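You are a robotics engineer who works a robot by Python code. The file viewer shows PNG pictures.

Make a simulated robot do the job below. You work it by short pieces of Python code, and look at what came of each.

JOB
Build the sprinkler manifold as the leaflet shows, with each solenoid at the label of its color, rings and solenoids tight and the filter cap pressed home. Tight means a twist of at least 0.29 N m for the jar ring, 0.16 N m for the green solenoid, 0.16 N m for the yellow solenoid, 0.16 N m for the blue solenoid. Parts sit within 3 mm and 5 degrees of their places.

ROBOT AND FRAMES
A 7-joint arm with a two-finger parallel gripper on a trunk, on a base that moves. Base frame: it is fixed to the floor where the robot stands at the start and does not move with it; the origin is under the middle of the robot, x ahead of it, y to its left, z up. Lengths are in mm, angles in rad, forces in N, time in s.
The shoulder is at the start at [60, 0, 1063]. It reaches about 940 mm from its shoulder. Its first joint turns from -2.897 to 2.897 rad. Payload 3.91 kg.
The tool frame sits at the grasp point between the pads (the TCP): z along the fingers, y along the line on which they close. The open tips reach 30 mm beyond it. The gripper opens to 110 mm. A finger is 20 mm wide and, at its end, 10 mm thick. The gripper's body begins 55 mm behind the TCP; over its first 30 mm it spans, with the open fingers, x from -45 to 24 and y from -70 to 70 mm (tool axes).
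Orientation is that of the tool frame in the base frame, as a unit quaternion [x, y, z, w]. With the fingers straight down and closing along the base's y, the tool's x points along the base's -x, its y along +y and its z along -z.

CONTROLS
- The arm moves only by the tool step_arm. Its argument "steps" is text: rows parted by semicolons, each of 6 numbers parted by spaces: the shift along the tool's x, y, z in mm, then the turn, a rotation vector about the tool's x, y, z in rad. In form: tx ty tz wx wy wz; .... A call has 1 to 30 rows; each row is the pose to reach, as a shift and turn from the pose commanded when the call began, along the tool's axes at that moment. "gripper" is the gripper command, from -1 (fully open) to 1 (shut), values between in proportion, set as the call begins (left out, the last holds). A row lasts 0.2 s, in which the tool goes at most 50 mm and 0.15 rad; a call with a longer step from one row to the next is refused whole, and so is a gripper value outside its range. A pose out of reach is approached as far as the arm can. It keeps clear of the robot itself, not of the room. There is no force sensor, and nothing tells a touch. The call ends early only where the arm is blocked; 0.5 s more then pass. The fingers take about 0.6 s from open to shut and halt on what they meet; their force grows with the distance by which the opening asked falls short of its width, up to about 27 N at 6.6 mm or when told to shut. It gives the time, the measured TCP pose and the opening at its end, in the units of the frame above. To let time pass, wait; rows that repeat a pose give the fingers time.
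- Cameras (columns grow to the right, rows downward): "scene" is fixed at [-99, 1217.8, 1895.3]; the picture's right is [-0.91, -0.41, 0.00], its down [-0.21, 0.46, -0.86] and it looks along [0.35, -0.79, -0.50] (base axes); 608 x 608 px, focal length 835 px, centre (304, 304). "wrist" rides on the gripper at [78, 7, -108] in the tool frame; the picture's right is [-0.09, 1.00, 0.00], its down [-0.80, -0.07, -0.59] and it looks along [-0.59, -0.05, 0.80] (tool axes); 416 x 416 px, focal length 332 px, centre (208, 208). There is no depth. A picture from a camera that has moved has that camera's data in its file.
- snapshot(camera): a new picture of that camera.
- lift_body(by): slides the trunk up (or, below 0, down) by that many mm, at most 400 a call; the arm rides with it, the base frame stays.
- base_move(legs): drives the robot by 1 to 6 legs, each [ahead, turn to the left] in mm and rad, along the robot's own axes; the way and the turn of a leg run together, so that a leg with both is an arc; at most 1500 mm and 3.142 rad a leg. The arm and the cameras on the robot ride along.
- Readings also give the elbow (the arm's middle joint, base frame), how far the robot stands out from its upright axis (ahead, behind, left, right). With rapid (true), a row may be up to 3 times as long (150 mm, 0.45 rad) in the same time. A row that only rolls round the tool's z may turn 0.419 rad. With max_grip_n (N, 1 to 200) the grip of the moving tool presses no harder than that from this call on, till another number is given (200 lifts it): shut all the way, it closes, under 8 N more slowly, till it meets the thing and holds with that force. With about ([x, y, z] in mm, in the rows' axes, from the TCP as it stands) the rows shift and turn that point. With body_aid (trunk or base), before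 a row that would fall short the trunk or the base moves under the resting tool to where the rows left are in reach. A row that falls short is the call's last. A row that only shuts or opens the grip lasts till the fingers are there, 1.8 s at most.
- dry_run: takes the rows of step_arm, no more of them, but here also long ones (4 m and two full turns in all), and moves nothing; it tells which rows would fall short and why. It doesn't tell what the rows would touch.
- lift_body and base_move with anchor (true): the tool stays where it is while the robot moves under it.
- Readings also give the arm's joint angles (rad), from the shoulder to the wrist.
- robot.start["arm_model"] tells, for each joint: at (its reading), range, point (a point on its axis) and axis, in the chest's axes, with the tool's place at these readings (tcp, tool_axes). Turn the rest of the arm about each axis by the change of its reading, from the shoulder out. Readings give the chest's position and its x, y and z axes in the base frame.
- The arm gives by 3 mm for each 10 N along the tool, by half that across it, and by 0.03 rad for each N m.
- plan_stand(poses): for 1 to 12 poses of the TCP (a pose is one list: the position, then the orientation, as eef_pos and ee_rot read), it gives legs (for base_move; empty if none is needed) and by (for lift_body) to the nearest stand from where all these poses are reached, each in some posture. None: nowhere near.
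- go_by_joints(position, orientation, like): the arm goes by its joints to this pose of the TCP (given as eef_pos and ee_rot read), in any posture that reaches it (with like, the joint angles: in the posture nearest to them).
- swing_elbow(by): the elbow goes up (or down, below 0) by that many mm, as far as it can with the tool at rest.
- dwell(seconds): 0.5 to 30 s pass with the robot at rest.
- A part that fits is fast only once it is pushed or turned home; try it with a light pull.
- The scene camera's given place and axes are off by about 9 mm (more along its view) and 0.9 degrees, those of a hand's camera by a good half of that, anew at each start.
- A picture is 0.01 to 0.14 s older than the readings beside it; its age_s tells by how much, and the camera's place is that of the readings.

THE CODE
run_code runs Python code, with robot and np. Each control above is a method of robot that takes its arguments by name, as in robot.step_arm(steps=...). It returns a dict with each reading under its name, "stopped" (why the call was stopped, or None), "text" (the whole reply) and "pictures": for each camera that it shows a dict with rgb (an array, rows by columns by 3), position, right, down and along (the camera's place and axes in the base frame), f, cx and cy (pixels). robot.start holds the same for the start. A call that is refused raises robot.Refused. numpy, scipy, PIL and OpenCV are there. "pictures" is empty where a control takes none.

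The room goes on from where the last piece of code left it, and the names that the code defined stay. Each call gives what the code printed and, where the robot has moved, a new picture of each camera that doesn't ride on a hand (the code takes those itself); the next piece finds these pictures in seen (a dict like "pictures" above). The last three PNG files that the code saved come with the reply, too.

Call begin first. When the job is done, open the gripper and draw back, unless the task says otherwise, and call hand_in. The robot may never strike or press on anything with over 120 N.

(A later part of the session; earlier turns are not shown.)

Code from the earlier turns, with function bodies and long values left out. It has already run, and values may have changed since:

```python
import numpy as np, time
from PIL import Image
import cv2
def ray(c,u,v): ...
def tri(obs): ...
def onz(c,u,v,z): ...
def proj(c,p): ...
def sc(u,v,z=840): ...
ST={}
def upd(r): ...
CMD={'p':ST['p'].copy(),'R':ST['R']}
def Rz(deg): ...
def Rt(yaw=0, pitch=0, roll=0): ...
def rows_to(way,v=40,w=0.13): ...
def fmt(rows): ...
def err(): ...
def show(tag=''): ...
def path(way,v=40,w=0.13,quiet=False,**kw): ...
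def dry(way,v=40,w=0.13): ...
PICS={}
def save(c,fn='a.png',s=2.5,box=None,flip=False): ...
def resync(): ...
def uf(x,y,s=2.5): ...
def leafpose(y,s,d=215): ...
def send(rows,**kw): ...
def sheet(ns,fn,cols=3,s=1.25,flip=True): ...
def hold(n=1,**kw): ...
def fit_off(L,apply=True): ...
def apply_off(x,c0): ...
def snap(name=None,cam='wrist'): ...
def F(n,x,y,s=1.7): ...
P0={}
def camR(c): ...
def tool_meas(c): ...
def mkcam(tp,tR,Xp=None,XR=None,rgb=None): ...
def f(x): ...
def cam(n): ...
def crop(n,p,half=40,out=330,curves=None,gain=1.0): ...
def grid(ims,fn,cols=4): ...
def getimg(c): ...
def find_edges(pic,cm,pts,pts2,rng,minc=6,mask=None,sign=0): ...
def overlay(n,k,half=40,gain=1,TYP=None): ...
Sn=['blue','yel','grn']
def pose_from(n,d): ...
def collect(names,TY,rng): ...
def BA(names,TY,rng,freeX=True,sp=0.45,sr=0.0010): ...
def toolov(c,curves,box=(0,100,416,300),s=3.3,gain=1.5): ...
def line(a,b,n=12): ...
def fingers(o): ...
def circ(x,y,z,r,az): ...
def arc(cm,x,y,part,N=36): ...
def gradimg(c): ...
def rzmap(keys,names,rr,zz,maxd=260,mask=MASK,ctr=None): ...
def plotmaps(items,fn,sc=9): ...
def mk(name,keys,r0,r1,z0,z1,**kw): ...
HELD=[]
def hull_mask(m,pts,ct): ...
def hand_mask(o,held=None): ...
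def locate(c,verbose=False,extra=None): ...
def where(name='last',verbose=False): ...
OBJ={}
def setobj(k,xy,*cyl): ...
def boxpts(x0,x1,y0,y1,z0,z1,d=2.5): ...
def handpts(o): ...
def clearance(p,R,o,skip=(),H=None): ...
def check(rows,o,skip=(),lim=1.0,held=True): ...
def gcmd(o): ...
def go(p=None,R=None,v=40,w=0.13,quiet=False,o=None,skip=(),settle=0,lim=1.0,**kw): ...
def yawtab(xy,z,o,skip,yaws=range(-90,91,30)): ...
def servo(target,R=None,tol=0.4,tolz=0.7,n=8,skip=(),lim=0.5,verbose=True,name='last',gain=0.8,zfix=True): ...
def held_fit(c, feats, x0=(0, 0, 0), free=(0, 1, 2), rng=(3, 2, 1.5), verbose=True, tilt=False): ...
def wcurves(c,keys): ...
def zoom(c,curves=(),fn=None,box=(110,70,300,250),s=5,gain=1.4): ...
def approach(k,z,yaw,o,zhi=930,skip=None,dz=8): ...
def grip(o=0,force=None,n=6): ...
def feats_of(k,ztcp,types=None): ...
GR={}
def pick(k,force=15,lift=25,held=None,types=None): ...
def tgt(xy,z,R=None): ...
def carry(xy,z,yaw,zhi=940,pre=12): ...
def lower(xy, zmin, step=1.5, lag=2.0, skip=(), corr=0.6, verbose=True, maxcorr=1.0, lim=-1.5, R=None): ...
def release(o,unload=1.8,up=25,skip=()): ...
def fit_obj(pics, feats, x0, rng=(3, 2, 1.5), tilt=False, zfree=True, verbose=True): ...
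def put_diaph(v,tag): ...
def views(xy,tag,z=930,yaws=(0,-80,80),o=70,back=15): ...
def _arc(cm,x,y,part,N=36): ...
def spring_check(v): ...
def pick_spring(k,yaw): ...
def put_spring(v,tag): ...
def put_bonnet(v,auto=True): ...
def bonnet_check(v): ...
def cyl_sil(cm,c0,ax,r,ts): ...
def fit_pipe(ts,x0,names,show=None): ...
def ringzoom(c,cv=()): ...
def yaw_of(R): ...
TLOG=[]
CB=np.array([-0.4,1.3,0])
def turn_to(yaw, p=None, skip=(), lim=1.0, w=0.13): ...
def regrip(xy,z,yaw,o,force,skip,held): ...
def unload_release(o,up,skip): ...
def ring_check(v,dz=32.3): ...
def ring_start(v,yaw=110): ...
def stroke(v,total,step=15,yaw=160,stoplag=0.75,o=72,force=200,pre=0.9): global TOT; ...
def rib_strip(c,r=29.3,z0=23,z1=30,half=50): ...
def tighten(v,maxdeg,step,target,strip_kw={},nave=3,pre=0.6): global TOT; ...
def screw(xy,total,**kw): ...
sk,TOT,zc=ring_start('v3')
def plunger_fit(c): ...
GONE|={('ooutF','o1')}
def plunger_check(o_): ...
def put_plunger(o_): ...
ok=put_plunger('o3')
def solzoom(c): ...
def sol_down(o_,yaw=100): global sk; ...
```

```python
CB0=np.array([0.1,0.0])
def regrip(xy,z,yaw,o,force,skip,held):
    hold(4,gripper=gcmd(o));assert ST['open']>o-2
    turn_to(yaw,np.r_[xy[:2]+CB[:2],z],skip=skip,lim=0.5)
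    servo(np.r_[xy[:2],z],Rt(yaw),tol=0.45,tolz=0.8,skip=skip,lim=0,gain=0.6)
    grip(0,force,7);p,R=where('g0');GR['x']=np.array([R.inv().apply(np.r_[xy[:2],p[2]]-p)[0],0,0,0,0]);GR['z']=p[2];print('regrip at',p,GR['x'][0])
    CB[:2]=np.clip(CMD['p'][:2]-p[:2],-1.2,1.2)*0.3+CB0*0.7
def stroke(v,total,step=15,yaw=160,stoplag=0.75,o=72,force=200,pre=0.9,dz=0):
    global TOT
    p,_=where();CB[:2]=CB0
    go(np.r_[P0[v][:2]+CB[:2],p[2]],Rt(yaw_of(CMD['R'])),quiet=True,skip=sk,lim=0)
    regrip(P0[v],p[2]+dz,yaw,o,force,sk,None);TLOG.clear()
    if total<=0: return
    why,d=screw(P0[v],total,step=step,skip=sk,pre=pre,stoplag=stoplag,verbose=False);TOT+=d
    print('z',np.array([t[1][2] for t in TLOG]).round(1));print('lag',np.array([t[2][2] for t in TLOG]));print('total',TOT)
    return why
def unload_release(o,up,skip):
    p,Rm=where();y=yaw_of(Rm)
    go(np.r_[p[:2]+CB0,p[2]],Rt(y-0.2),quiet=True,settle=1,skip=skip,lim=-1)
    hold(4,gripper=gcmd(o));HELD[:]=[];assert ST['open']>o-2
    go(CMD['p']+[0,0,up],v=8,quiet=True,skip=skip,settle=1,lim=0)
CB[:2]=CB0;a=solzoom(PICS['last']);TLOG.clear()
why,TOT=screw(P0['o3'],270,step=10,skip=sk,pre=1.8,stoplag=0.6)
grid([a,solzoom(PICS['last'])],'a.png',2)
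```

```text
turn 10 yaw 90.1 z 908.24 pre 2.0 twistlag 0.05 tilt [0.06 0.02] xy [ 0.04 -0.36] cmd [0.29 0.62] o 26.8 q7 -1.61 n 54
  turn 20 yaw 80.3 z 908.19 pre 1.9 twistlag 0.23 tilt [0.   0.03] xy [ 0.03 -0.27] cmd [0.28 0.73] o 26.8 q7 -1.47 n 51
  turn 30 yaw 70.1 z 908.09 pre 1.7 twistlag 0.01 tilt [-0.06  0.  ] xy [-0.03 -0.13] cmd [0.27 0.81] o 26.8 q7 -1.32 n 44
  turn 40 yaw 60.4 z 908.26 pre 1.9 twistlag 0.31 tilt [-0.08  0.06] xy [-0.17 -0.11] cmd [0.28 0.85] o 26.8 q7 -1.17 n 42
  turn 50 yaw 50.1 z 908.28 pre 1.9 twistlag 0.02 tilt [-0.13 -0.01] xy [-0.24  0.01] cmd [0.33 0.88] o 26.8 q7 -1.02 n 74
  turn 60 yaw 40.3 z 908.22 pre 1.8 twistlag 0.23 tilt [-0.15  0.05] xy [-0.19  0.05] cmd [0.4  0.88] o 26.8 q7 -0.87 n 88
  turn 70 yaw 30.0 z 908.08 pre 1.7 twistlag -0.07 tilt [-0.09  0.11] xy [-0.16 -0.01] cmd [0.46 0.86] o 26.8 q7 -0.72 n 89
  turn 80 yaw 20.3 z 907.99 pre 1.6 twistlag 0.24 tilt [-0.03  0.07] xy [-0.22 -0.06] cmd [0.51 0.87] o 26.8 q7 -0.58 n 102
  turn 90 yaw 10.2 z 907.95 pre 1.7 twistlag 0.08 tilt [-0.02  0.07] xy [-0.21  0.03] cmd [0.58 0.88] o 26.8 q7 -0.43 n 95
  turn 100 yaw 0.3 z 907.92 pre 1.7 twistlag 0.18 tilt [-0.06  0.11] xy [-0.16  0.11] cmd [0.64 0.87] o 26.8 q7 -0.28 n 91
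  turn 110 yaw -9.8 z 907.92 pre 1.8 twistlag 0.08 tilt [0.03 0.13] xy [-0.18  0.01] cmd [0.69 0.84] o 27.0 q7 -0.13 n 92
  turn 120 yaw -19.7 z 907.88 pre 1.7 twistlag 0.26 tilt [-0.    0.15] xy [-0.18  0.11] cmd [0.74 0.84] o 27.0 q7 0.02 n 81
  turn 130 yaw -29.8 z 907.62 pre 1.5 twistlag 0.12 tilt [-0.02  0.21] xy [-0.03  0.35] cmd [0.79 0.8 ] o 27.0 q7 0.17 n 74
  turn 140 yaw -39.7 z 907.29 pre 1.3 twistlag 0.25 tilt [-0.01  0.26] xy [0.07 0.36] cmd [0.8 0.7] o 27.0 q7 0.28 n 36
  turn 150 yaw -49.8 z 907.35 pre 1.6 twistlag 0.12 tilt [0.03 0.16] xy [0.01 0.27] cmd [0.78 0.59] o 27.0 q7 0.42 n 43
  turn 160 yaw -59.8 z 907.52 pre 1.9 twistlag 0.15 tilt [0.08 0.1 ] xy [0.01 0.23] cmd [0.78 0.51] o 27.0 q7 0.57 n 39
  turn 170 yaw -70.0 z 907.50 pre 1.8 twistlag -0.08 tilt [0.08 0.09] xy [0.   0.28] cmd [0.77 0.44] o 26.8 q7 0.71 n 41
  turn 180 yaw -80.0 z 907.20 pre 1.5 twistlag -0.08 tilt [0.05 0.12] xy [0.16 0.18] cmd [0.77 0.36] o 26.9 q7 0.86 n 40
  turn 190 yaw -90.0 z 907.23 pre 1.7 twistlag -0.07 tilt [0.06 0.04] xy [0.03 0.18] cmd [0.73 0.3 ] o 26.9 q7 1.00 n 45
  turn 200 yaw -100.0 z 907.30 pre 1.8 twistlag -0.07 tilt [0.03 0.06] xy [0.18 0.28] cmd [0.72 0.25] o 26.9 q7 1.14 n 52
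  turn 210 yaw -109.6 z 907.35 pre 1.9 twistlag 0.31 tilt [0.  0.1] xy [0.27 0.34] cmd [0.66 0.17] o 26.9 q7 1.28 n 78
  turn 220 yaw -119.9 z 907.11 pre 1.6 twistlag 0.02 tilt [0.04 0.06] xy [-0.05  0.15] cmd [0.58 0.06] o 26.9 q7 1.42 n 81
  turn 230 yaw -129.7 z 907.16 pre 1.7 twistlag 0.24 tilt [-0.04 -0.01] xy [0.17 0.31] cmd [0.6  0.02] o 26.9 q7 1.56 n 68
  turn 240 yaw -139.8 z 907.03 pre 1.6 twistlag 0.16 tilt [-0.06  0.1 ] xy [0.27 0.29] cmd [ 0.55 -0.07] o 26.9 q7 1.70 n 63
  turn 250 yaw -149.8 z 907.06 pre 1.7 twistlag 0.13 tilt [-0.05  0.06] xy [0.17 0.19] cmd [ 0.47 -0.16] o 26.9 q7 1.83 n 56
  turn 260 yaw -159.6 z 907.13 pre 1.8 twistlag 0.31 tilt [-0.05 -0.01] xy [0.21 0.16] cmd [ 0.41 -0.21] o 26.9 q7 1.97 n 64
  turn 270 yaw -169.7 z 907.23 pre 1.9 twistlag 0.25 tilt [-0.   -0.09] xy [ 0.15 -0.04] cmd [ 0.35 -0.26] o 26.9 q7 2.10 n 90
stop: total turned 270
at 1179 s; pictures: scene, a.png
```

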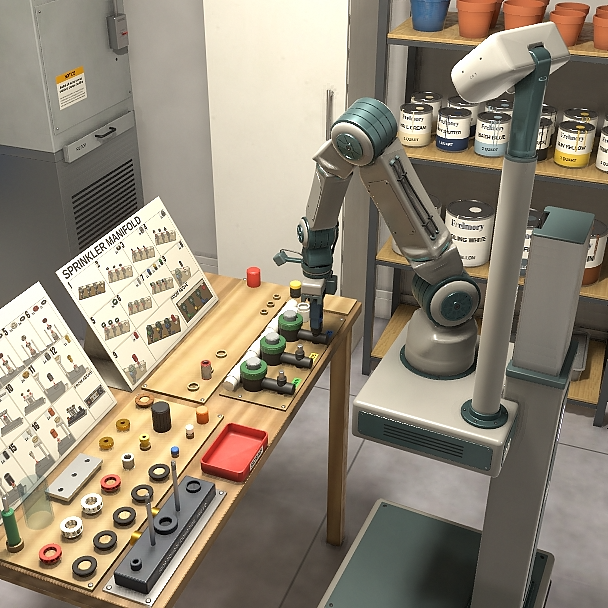

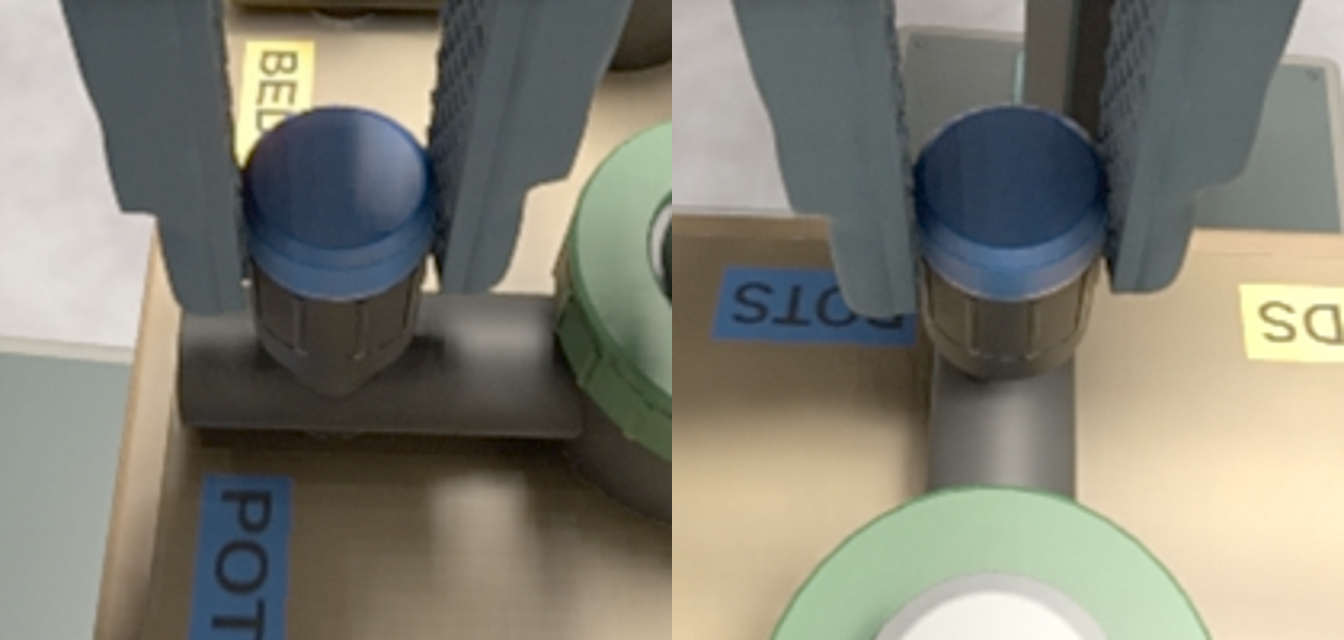

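```python
def pull():
    p0_,_=where()
    go(np.r_[CMD['p'][:2],p0_[2]+2.5],quiet=True,settle=1,skip=sk,v=2);p,_=where();print('pull: rose',p[2]-p0_[2])
    go(np.r_[CMD['p'][:2],p0_[2]],quiet=True,settle=1,skip=sk);return p[2]-p0_[2]
assert pull()<0.7
setobj('Sol3',P0['o3'],(14.2,896))
SK=dict(r=13.9,z0=27,z1=37,half=65)
stroke('o3',0,yaw=155,o=36)
L,S=tighten('o3',320,10,0.5,strip_kw=SK,nave=2,pre=0.9)
Image.fromarray(S).save('b.png');Image.fromarray(solzoom(PICS['last'])).save('a.png')
```

```text
pull: rose 0.03750817833815745
servo it 6 true [ 533.22 -279.34  906.54] err [-0.03 -0.32 -0.49] rot [-0.14 -0.05 -0.16] true-cmd [ 0.29  0.85 -0.64] n 98 sd [0.09 0.1  0.15]
opening 26.8
regrip at [ 533.46 -279.24  906.68] -0.27943169458124395
lags [ 0.08  0.13  0.09  0.28  0.21  0.04 -0.03  0.11 -0.03  0.06  0.2   0.13  0.21  0.13  0.18  0.29 -0.12 -0.16  0.24 -0.14  0.26  0.23  0.19  0.17  0.25  0.16
  0.27  0.25 -0.1   0.29  0.1   0.07] total 590 z 905.63
at 1216 s; pictures: scene, b.png, a.png
```

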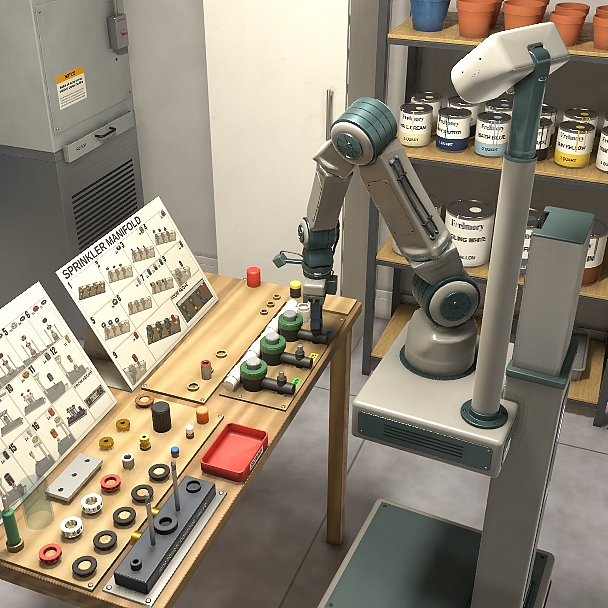

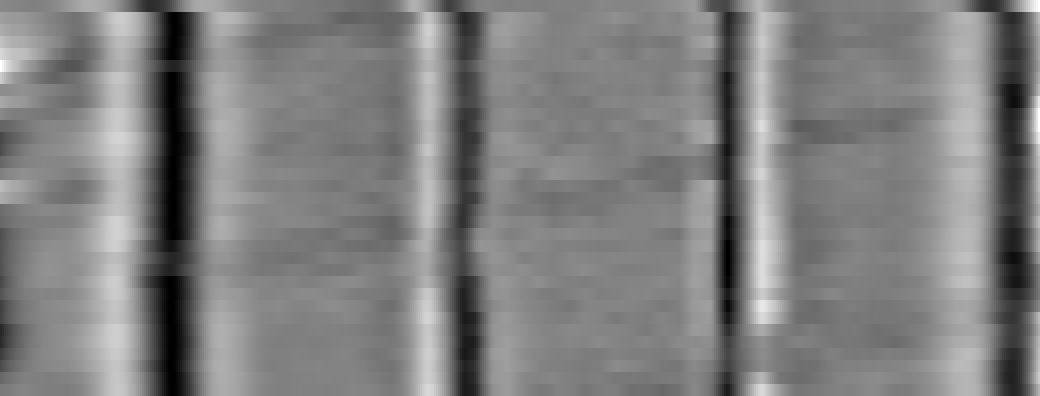

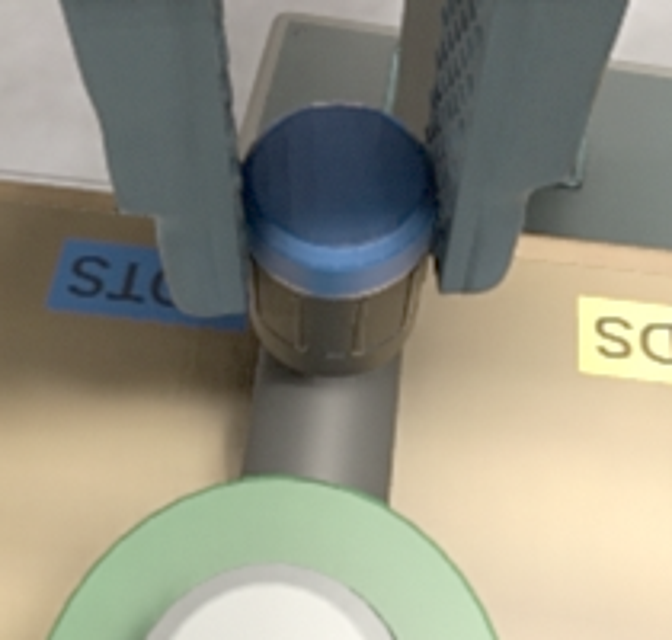

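```python
stroke('o3',0,yaw=155,o=36,dz=0.7);where()
L,S=tighten('o3',320,10,0.5,strip_kw=SK,nave=2,pre=0.9)
Image.fromarray(S).save('b.png');Image.fromarray(solzoom(PICS['last'])).save('a.png')
```

```text
servo it 1 true [ 533.7  -279.    906.24] err [ 0.45  0.02 -0.09] rot [-0.18  0.02 -0.09] true-cmd [ 0.31  0.58 -0.28] n 100 sd [0.09 0.1  0.15]
opening 27.1
regrip at [ 533.76 -279.04  906.25] -0.4659094552492566
lags [ 0.14  0.08  0.17  0.1   0.11  0.1   0.06 -0.05  0.08  0.12  0.18  0.13  0.04  0.04  0.04  0.06 -0.07  0.18  0.16  0.09  0.12 -0.1   0.15  0.06  0.17  0.06
  0.14  0.11  0.09  0.15  0.21  0.16] total 910 z 905.41
at 1250 s; pictures: scene, b.png, a.png
```

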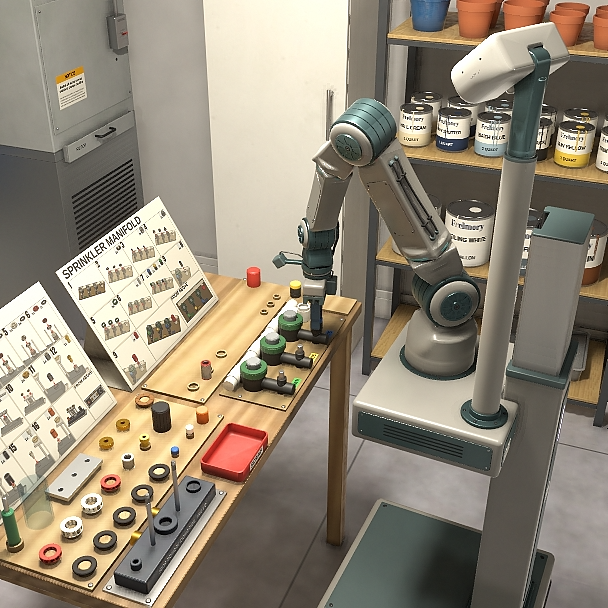

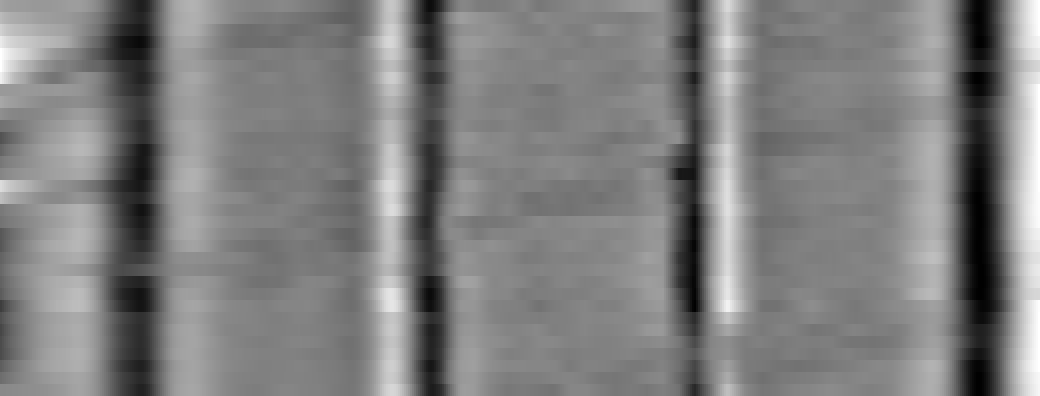

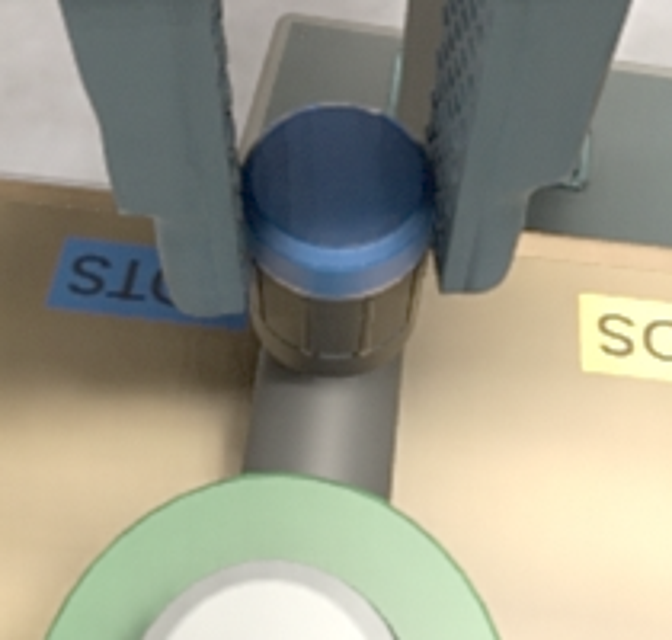

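```python
stroke('o3',0,yaw=155,o=36,dz=0.7);where()
L,S=tighten('o3',120,10,0.45,strip_kw=SK,nave=2,pre=0.8)
if np.mean(L[-2:])<=0.45:
    L,S=tighten('o3',200,4,0.55,strip_kw=SK,nave=3,pre=0.7)
Image.fromarray(S).save('b.png');Image.fromarray(solzoom(PICS['last'])).save('a.png')
```

```text
servo it 8 true [ 532.88 -278.77  904.33] err [-0.38  0.25 -1.24] rot [ 0.11  0.22 -0.03] true-cmd [ 0.2   0.35 -0.93] n 98 sd [0.09 0.09 0.15]
opening 27.0
regrip at [ 532.77 -278.94  904.62] 0.4785082694805494
lags [-0.09  0.09  0.05 -0.01  0.14  0.2   0.34  0.18  0.21  0.19 -0.11  0.27] total 1030 z 904.21
lags [ 0.09 -0.04  0.25 -0.03  0.31  0.04  0.12  0.29  0.44  0.5   0.76] total 1074 z 904.24
at 1280 s; pictures: scene, b.png, a.png
```

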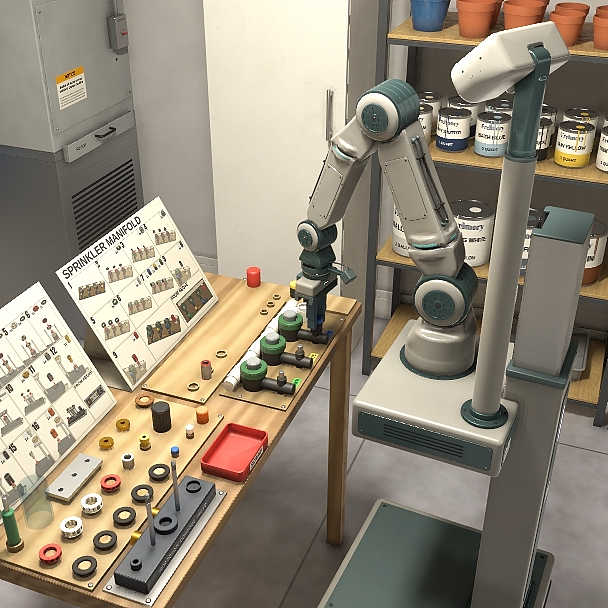

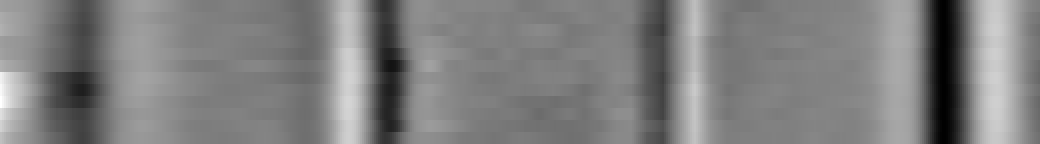

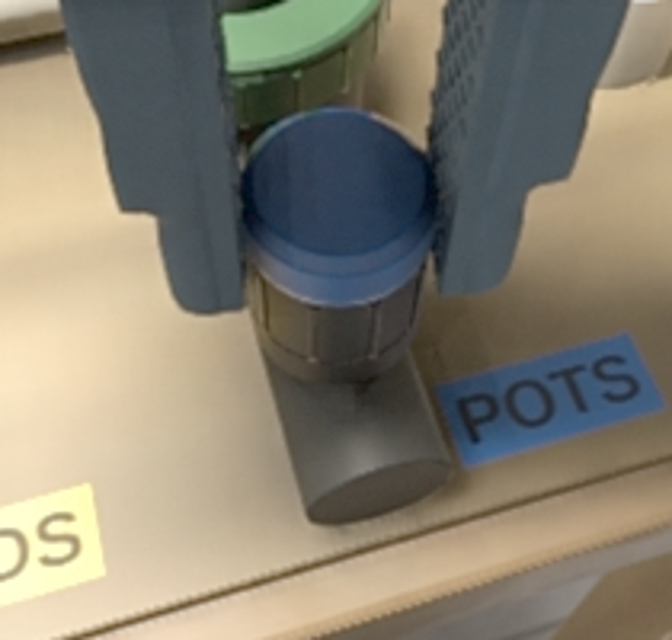

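```python
L,S=tighten('o3',30,2,0.75,strip_kw=SK,nave=4,pre=0.6) if False else (None,None)
def tighten(v,maxdeg,step,target,strip_kw={},nave=3,pre=0.6):
    global TOT
    lags=[];strips=[rib_strip(PICS['last'],**strip_kw)];d=0
    import io,contextlib
    while d<maxdeg:
        TLOG.clear()
        with contextlib.redirect_stdout(io.StringIO()): why,dd=screw(P0[v],step,step=step,skip=sk,pre=pre,stoplag=9,verbose=False,qmax=2.9)
        if not dd: print('wrist');break
        d+=dd;TOT+=dd;lags.append(TLOG[-1][2][2]);strips.append(rib_strip(PICS['last'],**strip_kw))
        if (len(lags)>=nave and np.mean(lags[-nave:])>target) or lags[-1]>target+0.45: break
    print('lags',np.array(lags),'total',TOT,'z %.2f'%TLOG[-1][1][2] if TLOG else '')
    S=np.array(strips);S=np.clip(128+S/np.abs(S).max(1,keepdims=True)*127,0,255).astype(np.uint8)
    return np.array(lags),cv2.resize(S,(S.shape[1]*2,S.shape[0]*12),interpolation=cv2.INTER_NEAREST)
L,S=tighten('o3',30,2,0.75,strip_kw=SK,nave=4,pre=0.6)
Image.fromarray(S).save('b.png');Image.fromarray(solzoom(PICS['last'])).save('a.png')
```

```text
lags [0.74 0.77 0.85 0.81] total 1082 z 904.20
at 1282 s; pictures: scene, b.png, a.png
```

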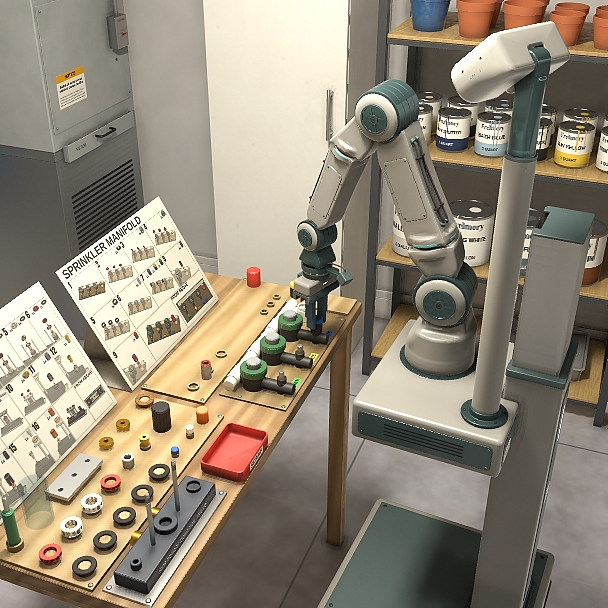

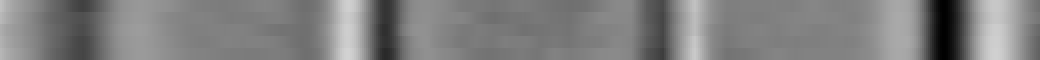

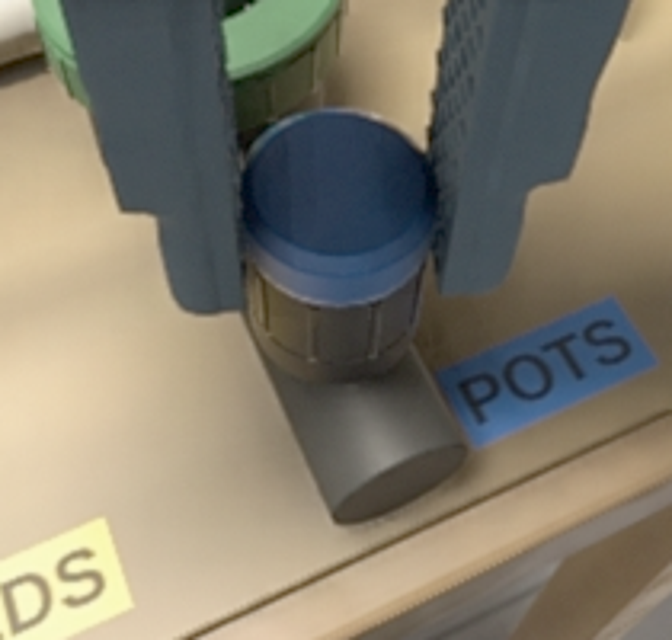

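```python
unload_release(38,45,sk);setobj('Sol3',P0['o3'],(14.2,892))
SOL={}
def sol_check(o_):
    n_=views(P0[o_],o_+'i',950,yaws=(0,75),o=60,back=0)
    x,cf=fit_obj([PICS[n] for n in n_],[('far',13.78,863.27+27.3),('near',13.8,828+27.3),('side',13.8,875)],P0[o_],rng=(2,1.5,1.0),tilt=True);SOL[o_]=x
    return [crop(n,np.r_[P0[o_][:2],873],50,450,cf(PICS[n]),1.6) for n in n_]
grid(sol_check('o3'),'b.png',2)
approach('yel',876.5,-20,40,zhi=950)
pick('yel',200,held=[(14.5,828,865)])
```

```text
obj xy [ 533.21 -279.3 ] shift [-0.05 -0.28  0.94] tilt [-0.15  0.37] sd [0.09 0.09 0.22] [0.32 0.31] n 104 med 0.27
servo it 1 true [ 665.9  -452.38  900.54] err [-0.41  0.03  1.04] rot [ 0.29 -0.17 -0.35] true-cmd [0.17 1.04 0.56] n 66 sd [0.1  0.09 0.25]
servo it 2 true [ 666.47 -452.99  884.38] err [ 0.16 -0.59 -0.12] rot [ 0.1   0.26 -0.26] true-cmd [0.31 0.29 0.32] n 68 sd [0.08 0.09 0.23]
cl 4.9 yel t=1295.9 p [ 666.3 -454.2  875.2] e [ 0.14 -0.91 -0.86] rot [ 0.1   0.26 -0.2 ] open 40.0 q [ 0.15  0.69 -0.41  1.86  0.41  0.68 -0.47]
servo it 2 true [ 666.43 -452.38  876.72] err [0.12 0.03 0.22] rot [ 0.02  0.06 -0.08] true-cmd [-0.1   0.07  0.39] n 67 sd [0.08 0.08 0.22]
opening 27.2
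grasp at [ 666.76 -452.39  876.48] off [ 0.41 -0.18  0.  ]
held shift [ 0.5  -0.21  0.01] tilt [ 0.   -0.01] sd [0.08 0.09 0.05] n [19, 26] med 0.22
cl 20.8 grn t=1300.7 p [ 666.2 -452.6  901.3] e [-0.33 -0.15 -0.03] rot [-0.12 -0.01 -0.  ] open 27.2 q [ 0.14  0.64 -0.43  1.86  0.39  0.72 -0.45]
held shift [ 0.56 -0.21  0.  ] tilt [ 0.01 -0.  ] sd [0.07 0.09 0.05] n [19, 22] med 0.09
at 1301 s; pictures: scene, b.png, a.png
```

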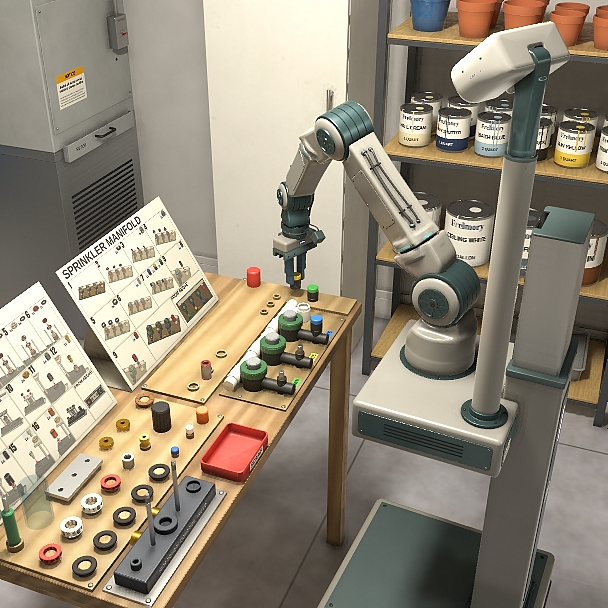

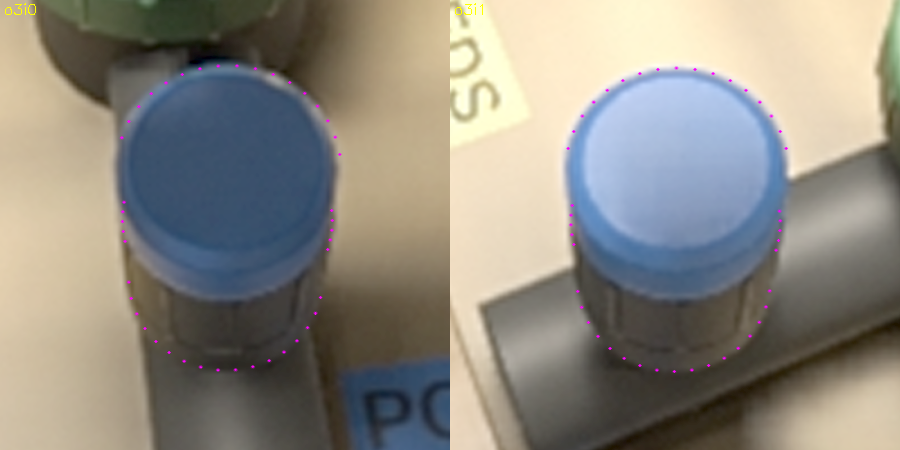

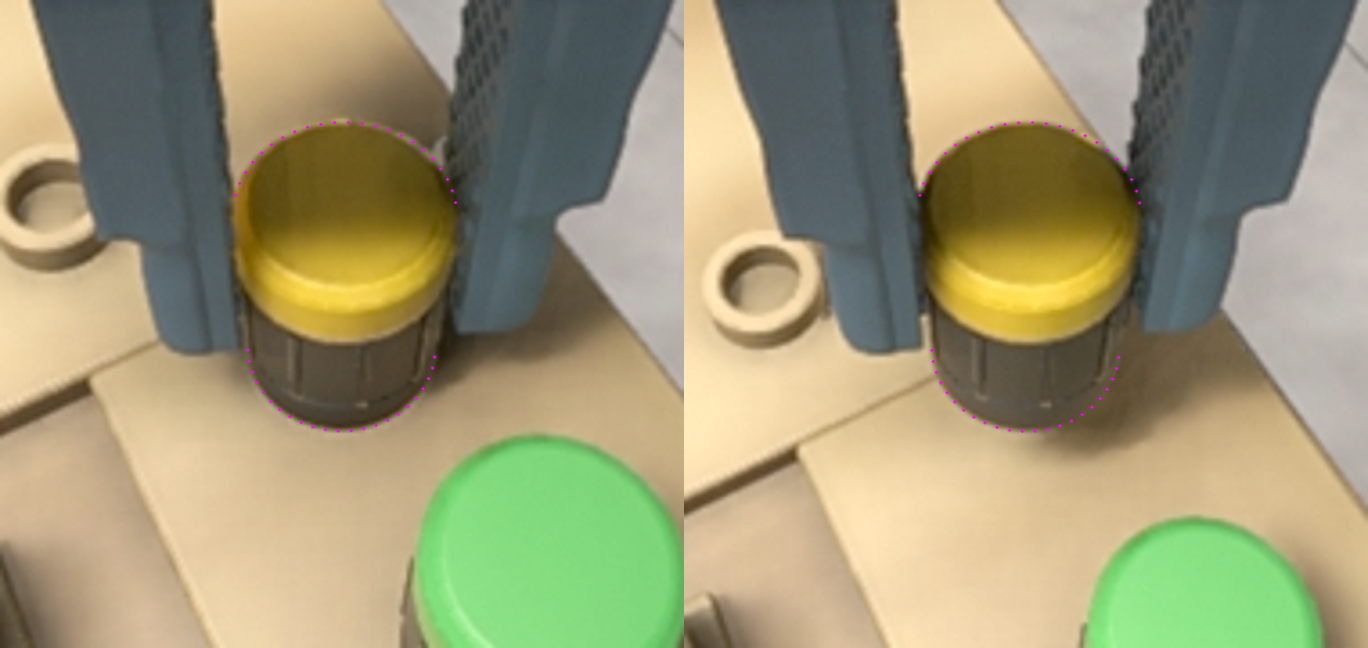

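```python
GR['x']=np.array([0.5,-0.12,0,0,0])
def sol_first(o_):
    global TOT
    zb=sol_down(o_);assert abs(zb-860.3)<0.9
    CB[:2]=CB0;TLOG.clear()
    why,TOT=screw(P0[o_],270,step=15,skip=sk,pre=1.8,stoplag=0.6,verbose=False)
    print('z',np.array([t[1][2] for t in TLOG]).round(1));print('lag',np.array([t[2][2] for t in TLOG]))
    assert pull()<0.7
    setobj('Sol'+o_[1],P0[o_],(14.2,896));Image.fromarray(solzoom(PICS['last'])).save('b.png')
sol_first('o2')
```

```text
servo it 1 true [ 528.1  -173.23  942.14] err [ 0.34  0.45 -0.04] rot [-0.11 -0.07 -0.02] true-cmd [-0.42  0.33  0.05] n 84 sd [0.1  0.12 0.17]
servo it 1 true [ 527.89 -173.53  931.57] err [ 0.12  0.15 -0.61] rot [-0.1  -0.07  0.  ] true-cmd [ 0.37  0.36 -0.91] n 66 sd [0.1  0.11 0.17]
  z 929.99 lag 0.31 xyerr [-0.5  -0.07] cmdxy [-0.32 -0.3 ] rot [-0.14 -0.05 -0.06] o 27.2
  z 928.15 lag 0.47 xyerr [-0.04  0.33] cmdxy [-0.02 -0.25] rot [-0.1  -0.08 -0.  ] o 27.2
  z 926.21 lag 0.53 xyerr [ 0.29 -0.32] cmdxy [-0.   -0.45] rot [-0.11 -0.09 -0.04] o 27.2
  z 923.97 lag 0.29 xyerr [0.05 0.62] cmdxy [-0.17 -0.26] rot [-0.14 -0.05  0.01] o 27.2
  z 922.39 lag 0.71 xyerr [ 0.38 -0.29] cmdxy [-0.2  -0.63] rot [-0.13 -0.07 -0.03] o 27.2
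  z 919.55 lag -0.13 xyerr [ 0.73 -0.09] cmdxy [-0.43 -0.46] rot [-0.09 -0.06 -0.03] o 27.2
  z 918.02 lag 0.34 xyerr [-0.52 -0.58] cmdxy [-0.87 -0.4 ] rot [-0.11 -0.08  0.  ] o 27.2
  z 915.61 lag -0.07 xyerr [0.39 0.27] cmdxy [-0.56 -0.06] rot [-0.19 -0.04 -0.09] o 27.2
  z 914.48 lag 0.22 xyerr [0.11 0.82] cmdxy [-0.8  -0.22] rot [-0.16 -0.02 -0.12] o 27.2
  z 914.22 lag 0.57 xyerr [-0.55 -0.41] cmdxy [-0.86 -0.71] rot [-0.16 -0.07 -0.05] o 27.2
  z 912.50 lag -0.52 xyerr [0.54 0.25] cmdxy [-0.53 -0.46] rot [-0.18  0.01 -0.03] o 27.2
  z 912.24 lag 0.42 xyerr [0.49 0.33] cmdxy [-0.86 -0.62] rot [-0.18 -0.01 -0.03] o 27.2
  z 910.53 lag -0.10 xyerr [-0.28  0.06] cmdxy [-1.15 -0.82] rot [-0.18 -0.02 -0.01] o 27.2
  z 908.70 lag -0.73 xyerr [-0.12  0.01] cmdxy [-0.98 -0.85] rot [-0.13 -0.04 -0.03] o 27.3
  z 908.68 lag 0.46 xyerr [-0.27 -0.02] cmdxy [-0.91 -0.86] rot [-0.11 -0.15 -0.03] o 27.2
  z 908.71 lag 1.69 xyerr [-0.13  0.  ] cmdxy [-0.75 -0.85] rot [-0.14 -0.05 -0.03] o 27.2
  z 908.68 lag 2.86 xyerr [-0.13  0.  ] cmdxy [-0.67 -0.85] rot [-0.13 -0.05 -0.03] o 27.2
bottom at 860.5045832404436
stop: total turned 270
z [908.6 908.5 908.6 908.4 908.5 908.5 908.4 908.2 907.9 907.9 907.6 907.8 907.9 907.9 908.  907.5 907.7 907.6]
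lag [0.28 0.07 0.25 0.19 0.18 0.08 0.2  0.1  0.27 0.19 0.04 0.15 0.18 0.2  0.01 0.41 0.21 0.24]
pull: rose -0.011568815085865936
at 1337 s; pictures: scene, a.png, b.png
```

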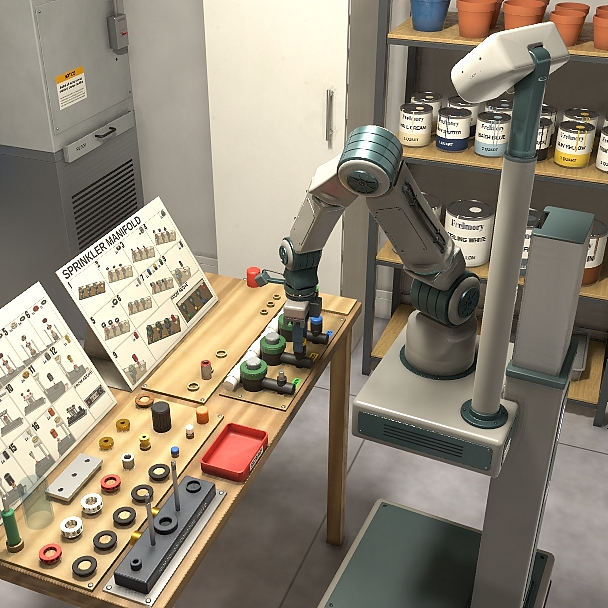

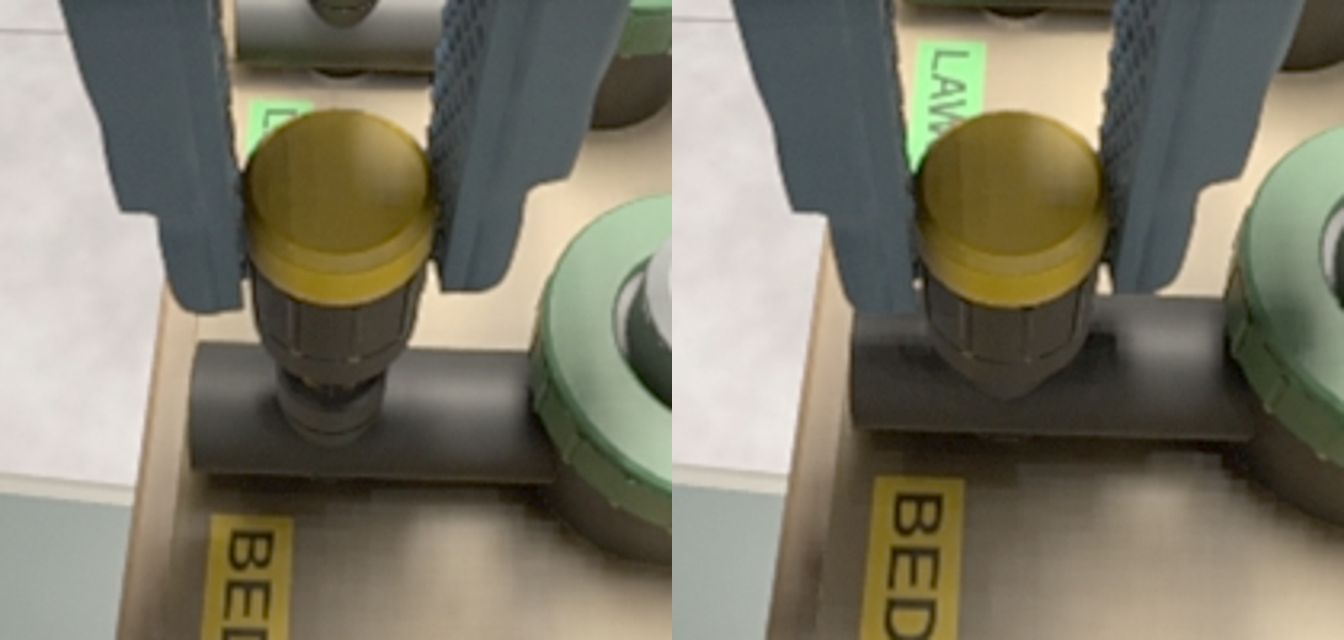

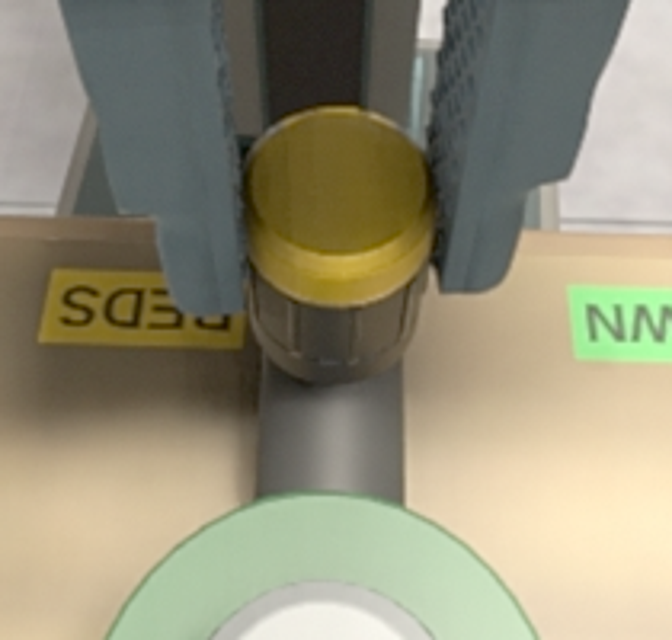

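```python
def sol_finish(o_):
    print('elbow',ST['r']['elbow'],ST['q'])
    a=stroke(o_,315,yaw=155,o=36,dz=0.6,stoplag=0.6)
    if a!='lag': a=stroke(o_,315,yaw=155,o=36,dz=0.6,stoplag=0.6)
    if a!='lag': a=stroke(o_,min(180,np.floor((1030-TOT)/15)*15),yaw=155,o=36,dz=0.6,stoplag=0.6)
    base=np.mean([t[2][2] for t in TLOG]);print('base',base)
    L,S=tighten(o_,120,3,base+0.62,strip_kw=SK,nave=4,pre=0.6)
    Image.fromarray(S).save('b.png');Image.fromarray(solzoom(PICS['last'])).save('a.png');print('elbow',ST['r']['elbow'],ST['q'])
CB0=np.array([-0.3,-0.3])
sol_finish('o2')
```

```text
elbow [339.8, -49.0, 1383.1] [-1.18  0.53 -1.15  2.48  0.9   0.62  2.24]
servo it 1 true [ 528.11 -174.32  908.01] err [ 0.14 -0.17 -0.13] rot [-0.17  0.03 -0.15] true-cmd [ 0.9   0.22 -0.15] n 77 sd [0.09 0.09 0.16]
opening 27.3
regrip at [ 528.04 -174.4   907.97] -0.16836607594379427
stop: total turned 315
z [908.2 908.  907.8 907.8 907.7 907.6 907.5 907.5 907.6 907.4 907.6 907.3 907.3 907.3 907.  906.9 907.3 907.1 907.  906.8 906.9]
lag [-0.07  0.19  0.01 -0.11 -0.22  0.22 -0.04  0.16  0.21 -0.04  0.03 -0.18 -0.01 -0.03 -0.    0.28 -0.11  0.04 -0.03 -0.07 -0.04]
total 585
servo it 1 true [ 528.35 -174.37  907.45] err [ 0.38 -0.22 -0.01] rot [-0.27 -0.05  0.06] true-cmd [ 1.54 -0.25  0.05] n 76 sd [0.09 0.1  0.15]
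opening 26.7
regrip at [ 528.17 -174.5   907.42] -0.3311388077117579
stop: total turned 315
z [907.7 907.4 907.4 907.2 907.  907.1 906.8 907.1 907.1 907.  907.1 906.8 906.6 907.1 906.6 906.3 906.4 906.5 906.5 906.2 906.6]
lag [ 0.17 -0.13  0.18  0.09  0.07 -0.14  0.18  0.09  0.04 -0.03 -0.07  0.21 -0.09 -0.12 -0.09  0.06  0.09  0.13  0.17  0.13 -0.12]
total 900
servo it 8 true [ 527.52 -175.13  907.19] err [-0.45 -0.98 -0.01] rot [ 0.36  0.04 -0.16] true-cmd [ 0.66 -0.63 -0.1 ] n 76 sd [0.1  0.1  0.16]
opening 27.4
regrip at [ 527.8  -174.57  907.16] -0.025803157378010554
stop: total turned 120
z [907.4 907.4 907.3 907.  907.1 906.7 906.7 906.9]
lag [-0.2   0.07 -0.06  0.02  0.27 -0.15  0.   -0.07]
total 1020
base -0.01656694262260857
lags [0.22 0.13 0.13 0.06 0.08 0.17 0.06 0.38 0.11 0.25 0.2  0.23 0.37 0.24 0.4  0.41 0.81 0.72 0.8 ] total 1077 z 906.53
elbow [355.0, -153.3, 1417.2] [-0.68  0.3  -0.54  2.48  0.36  0.43  0.18]
at 1430 s; pictures: scene, b.png, a.png
```

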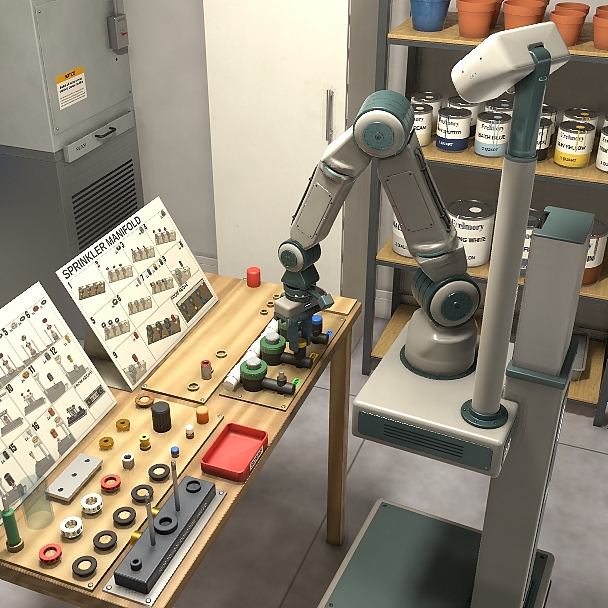

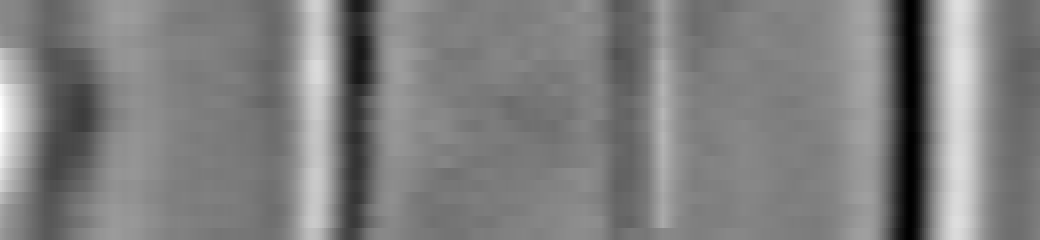

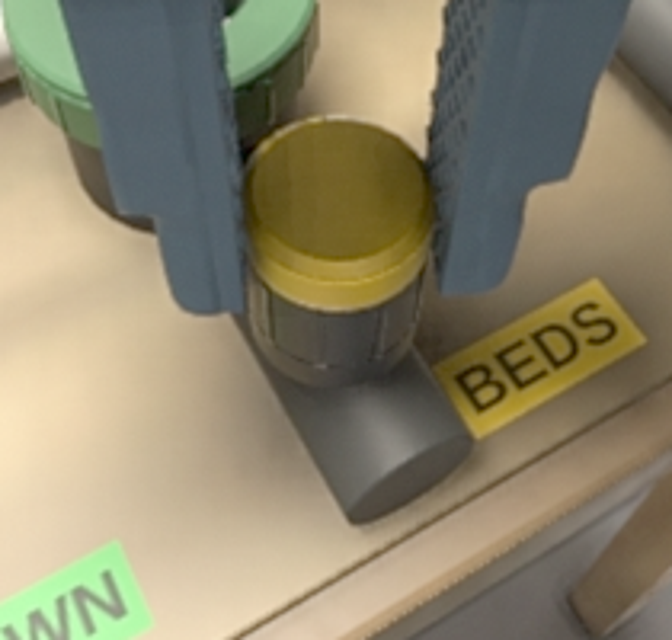

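```python
L,S=tighten('o2',4,2,2,strip_kw=SK,nave=4,pre=0.6)
unload_release(38,45,sk);setobj('Sol2',P0['o2'],(14.2,892.5))
grid(sol_check('o2'),'b.png',2)
approach('grn',876.5,15,40,zhi=950)
pick('grn',200,held=[(14.5,828,865)])
```

```text
lags [0.78 0.77] total 1081 z 906.66
obj xy [ 527.86 -174.37] shift [-0.11 -0.22  0.46] tilt [-0.42  0.56] sd [0.09 0.08 0.22] [0.28 0.31] n 107 med 0.28
servo it 1 true [ 618.64 -453.41  899.76] err [ 0.35 -0.44  0.26] rot [-0.25 -0.12  0.1 ] true-cmd [ 1.19 -0.47  0.39] n 40 sd [0.16 0.1  0.27]
servo it 2 true [ 618.46 -452.59  884.23] err [ 0.16  0.39 -0.27] rot [-0.28 -0.2  -0.38] true-cmd [ 0.46 -0.49  0.43] n 31 sd [0.18 0.09 0.29]
cl 5.0 grn t=1444.2 p [ 618.3 -451.7  875. ] e [ 0.3   0.4  -0.79] rot [-0.18 -0.2  -0.24] open 40.1 q [ 0.09  0.64 -0.52  2.02  0.54  0.61 -1.25]
servo it 2 true [ 618.24 -453.37  876.82] err [-0.05 -0.39  0.32] rot [0.19 0.09 0.1 ] true-cmd [ 1.36 -0.37 -0.06] n 31 sd [0.19 0.09 0.28]
opening 26.6
grasp at [ 618.19 -453.    876.76] off [-0.11 -0.01 -0.  ]
held shift [-0.12 -0.15 -0.  ] tilt [0. 0.] sd [0.07 0.1  0.05] n [20, 22] med 0.13
cl 28.0 pipe t=1448.7 p [ 616.9 -452.7  903.4] e [0.02 0.3  1.52] rot [-0.01 -0.14  0.15] open 26.6 q [ 0.05  0.6  -0.58  2.01  0.51  0.68 -1.24]
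held shift [-0.17 -0.23  0.  ] tilt [ 0.01 -0.  ] sd [0.07 0.08 0.05] n [20, 25] med 0.12
at 1449 s; pictures: scene, b.png, a.png
```

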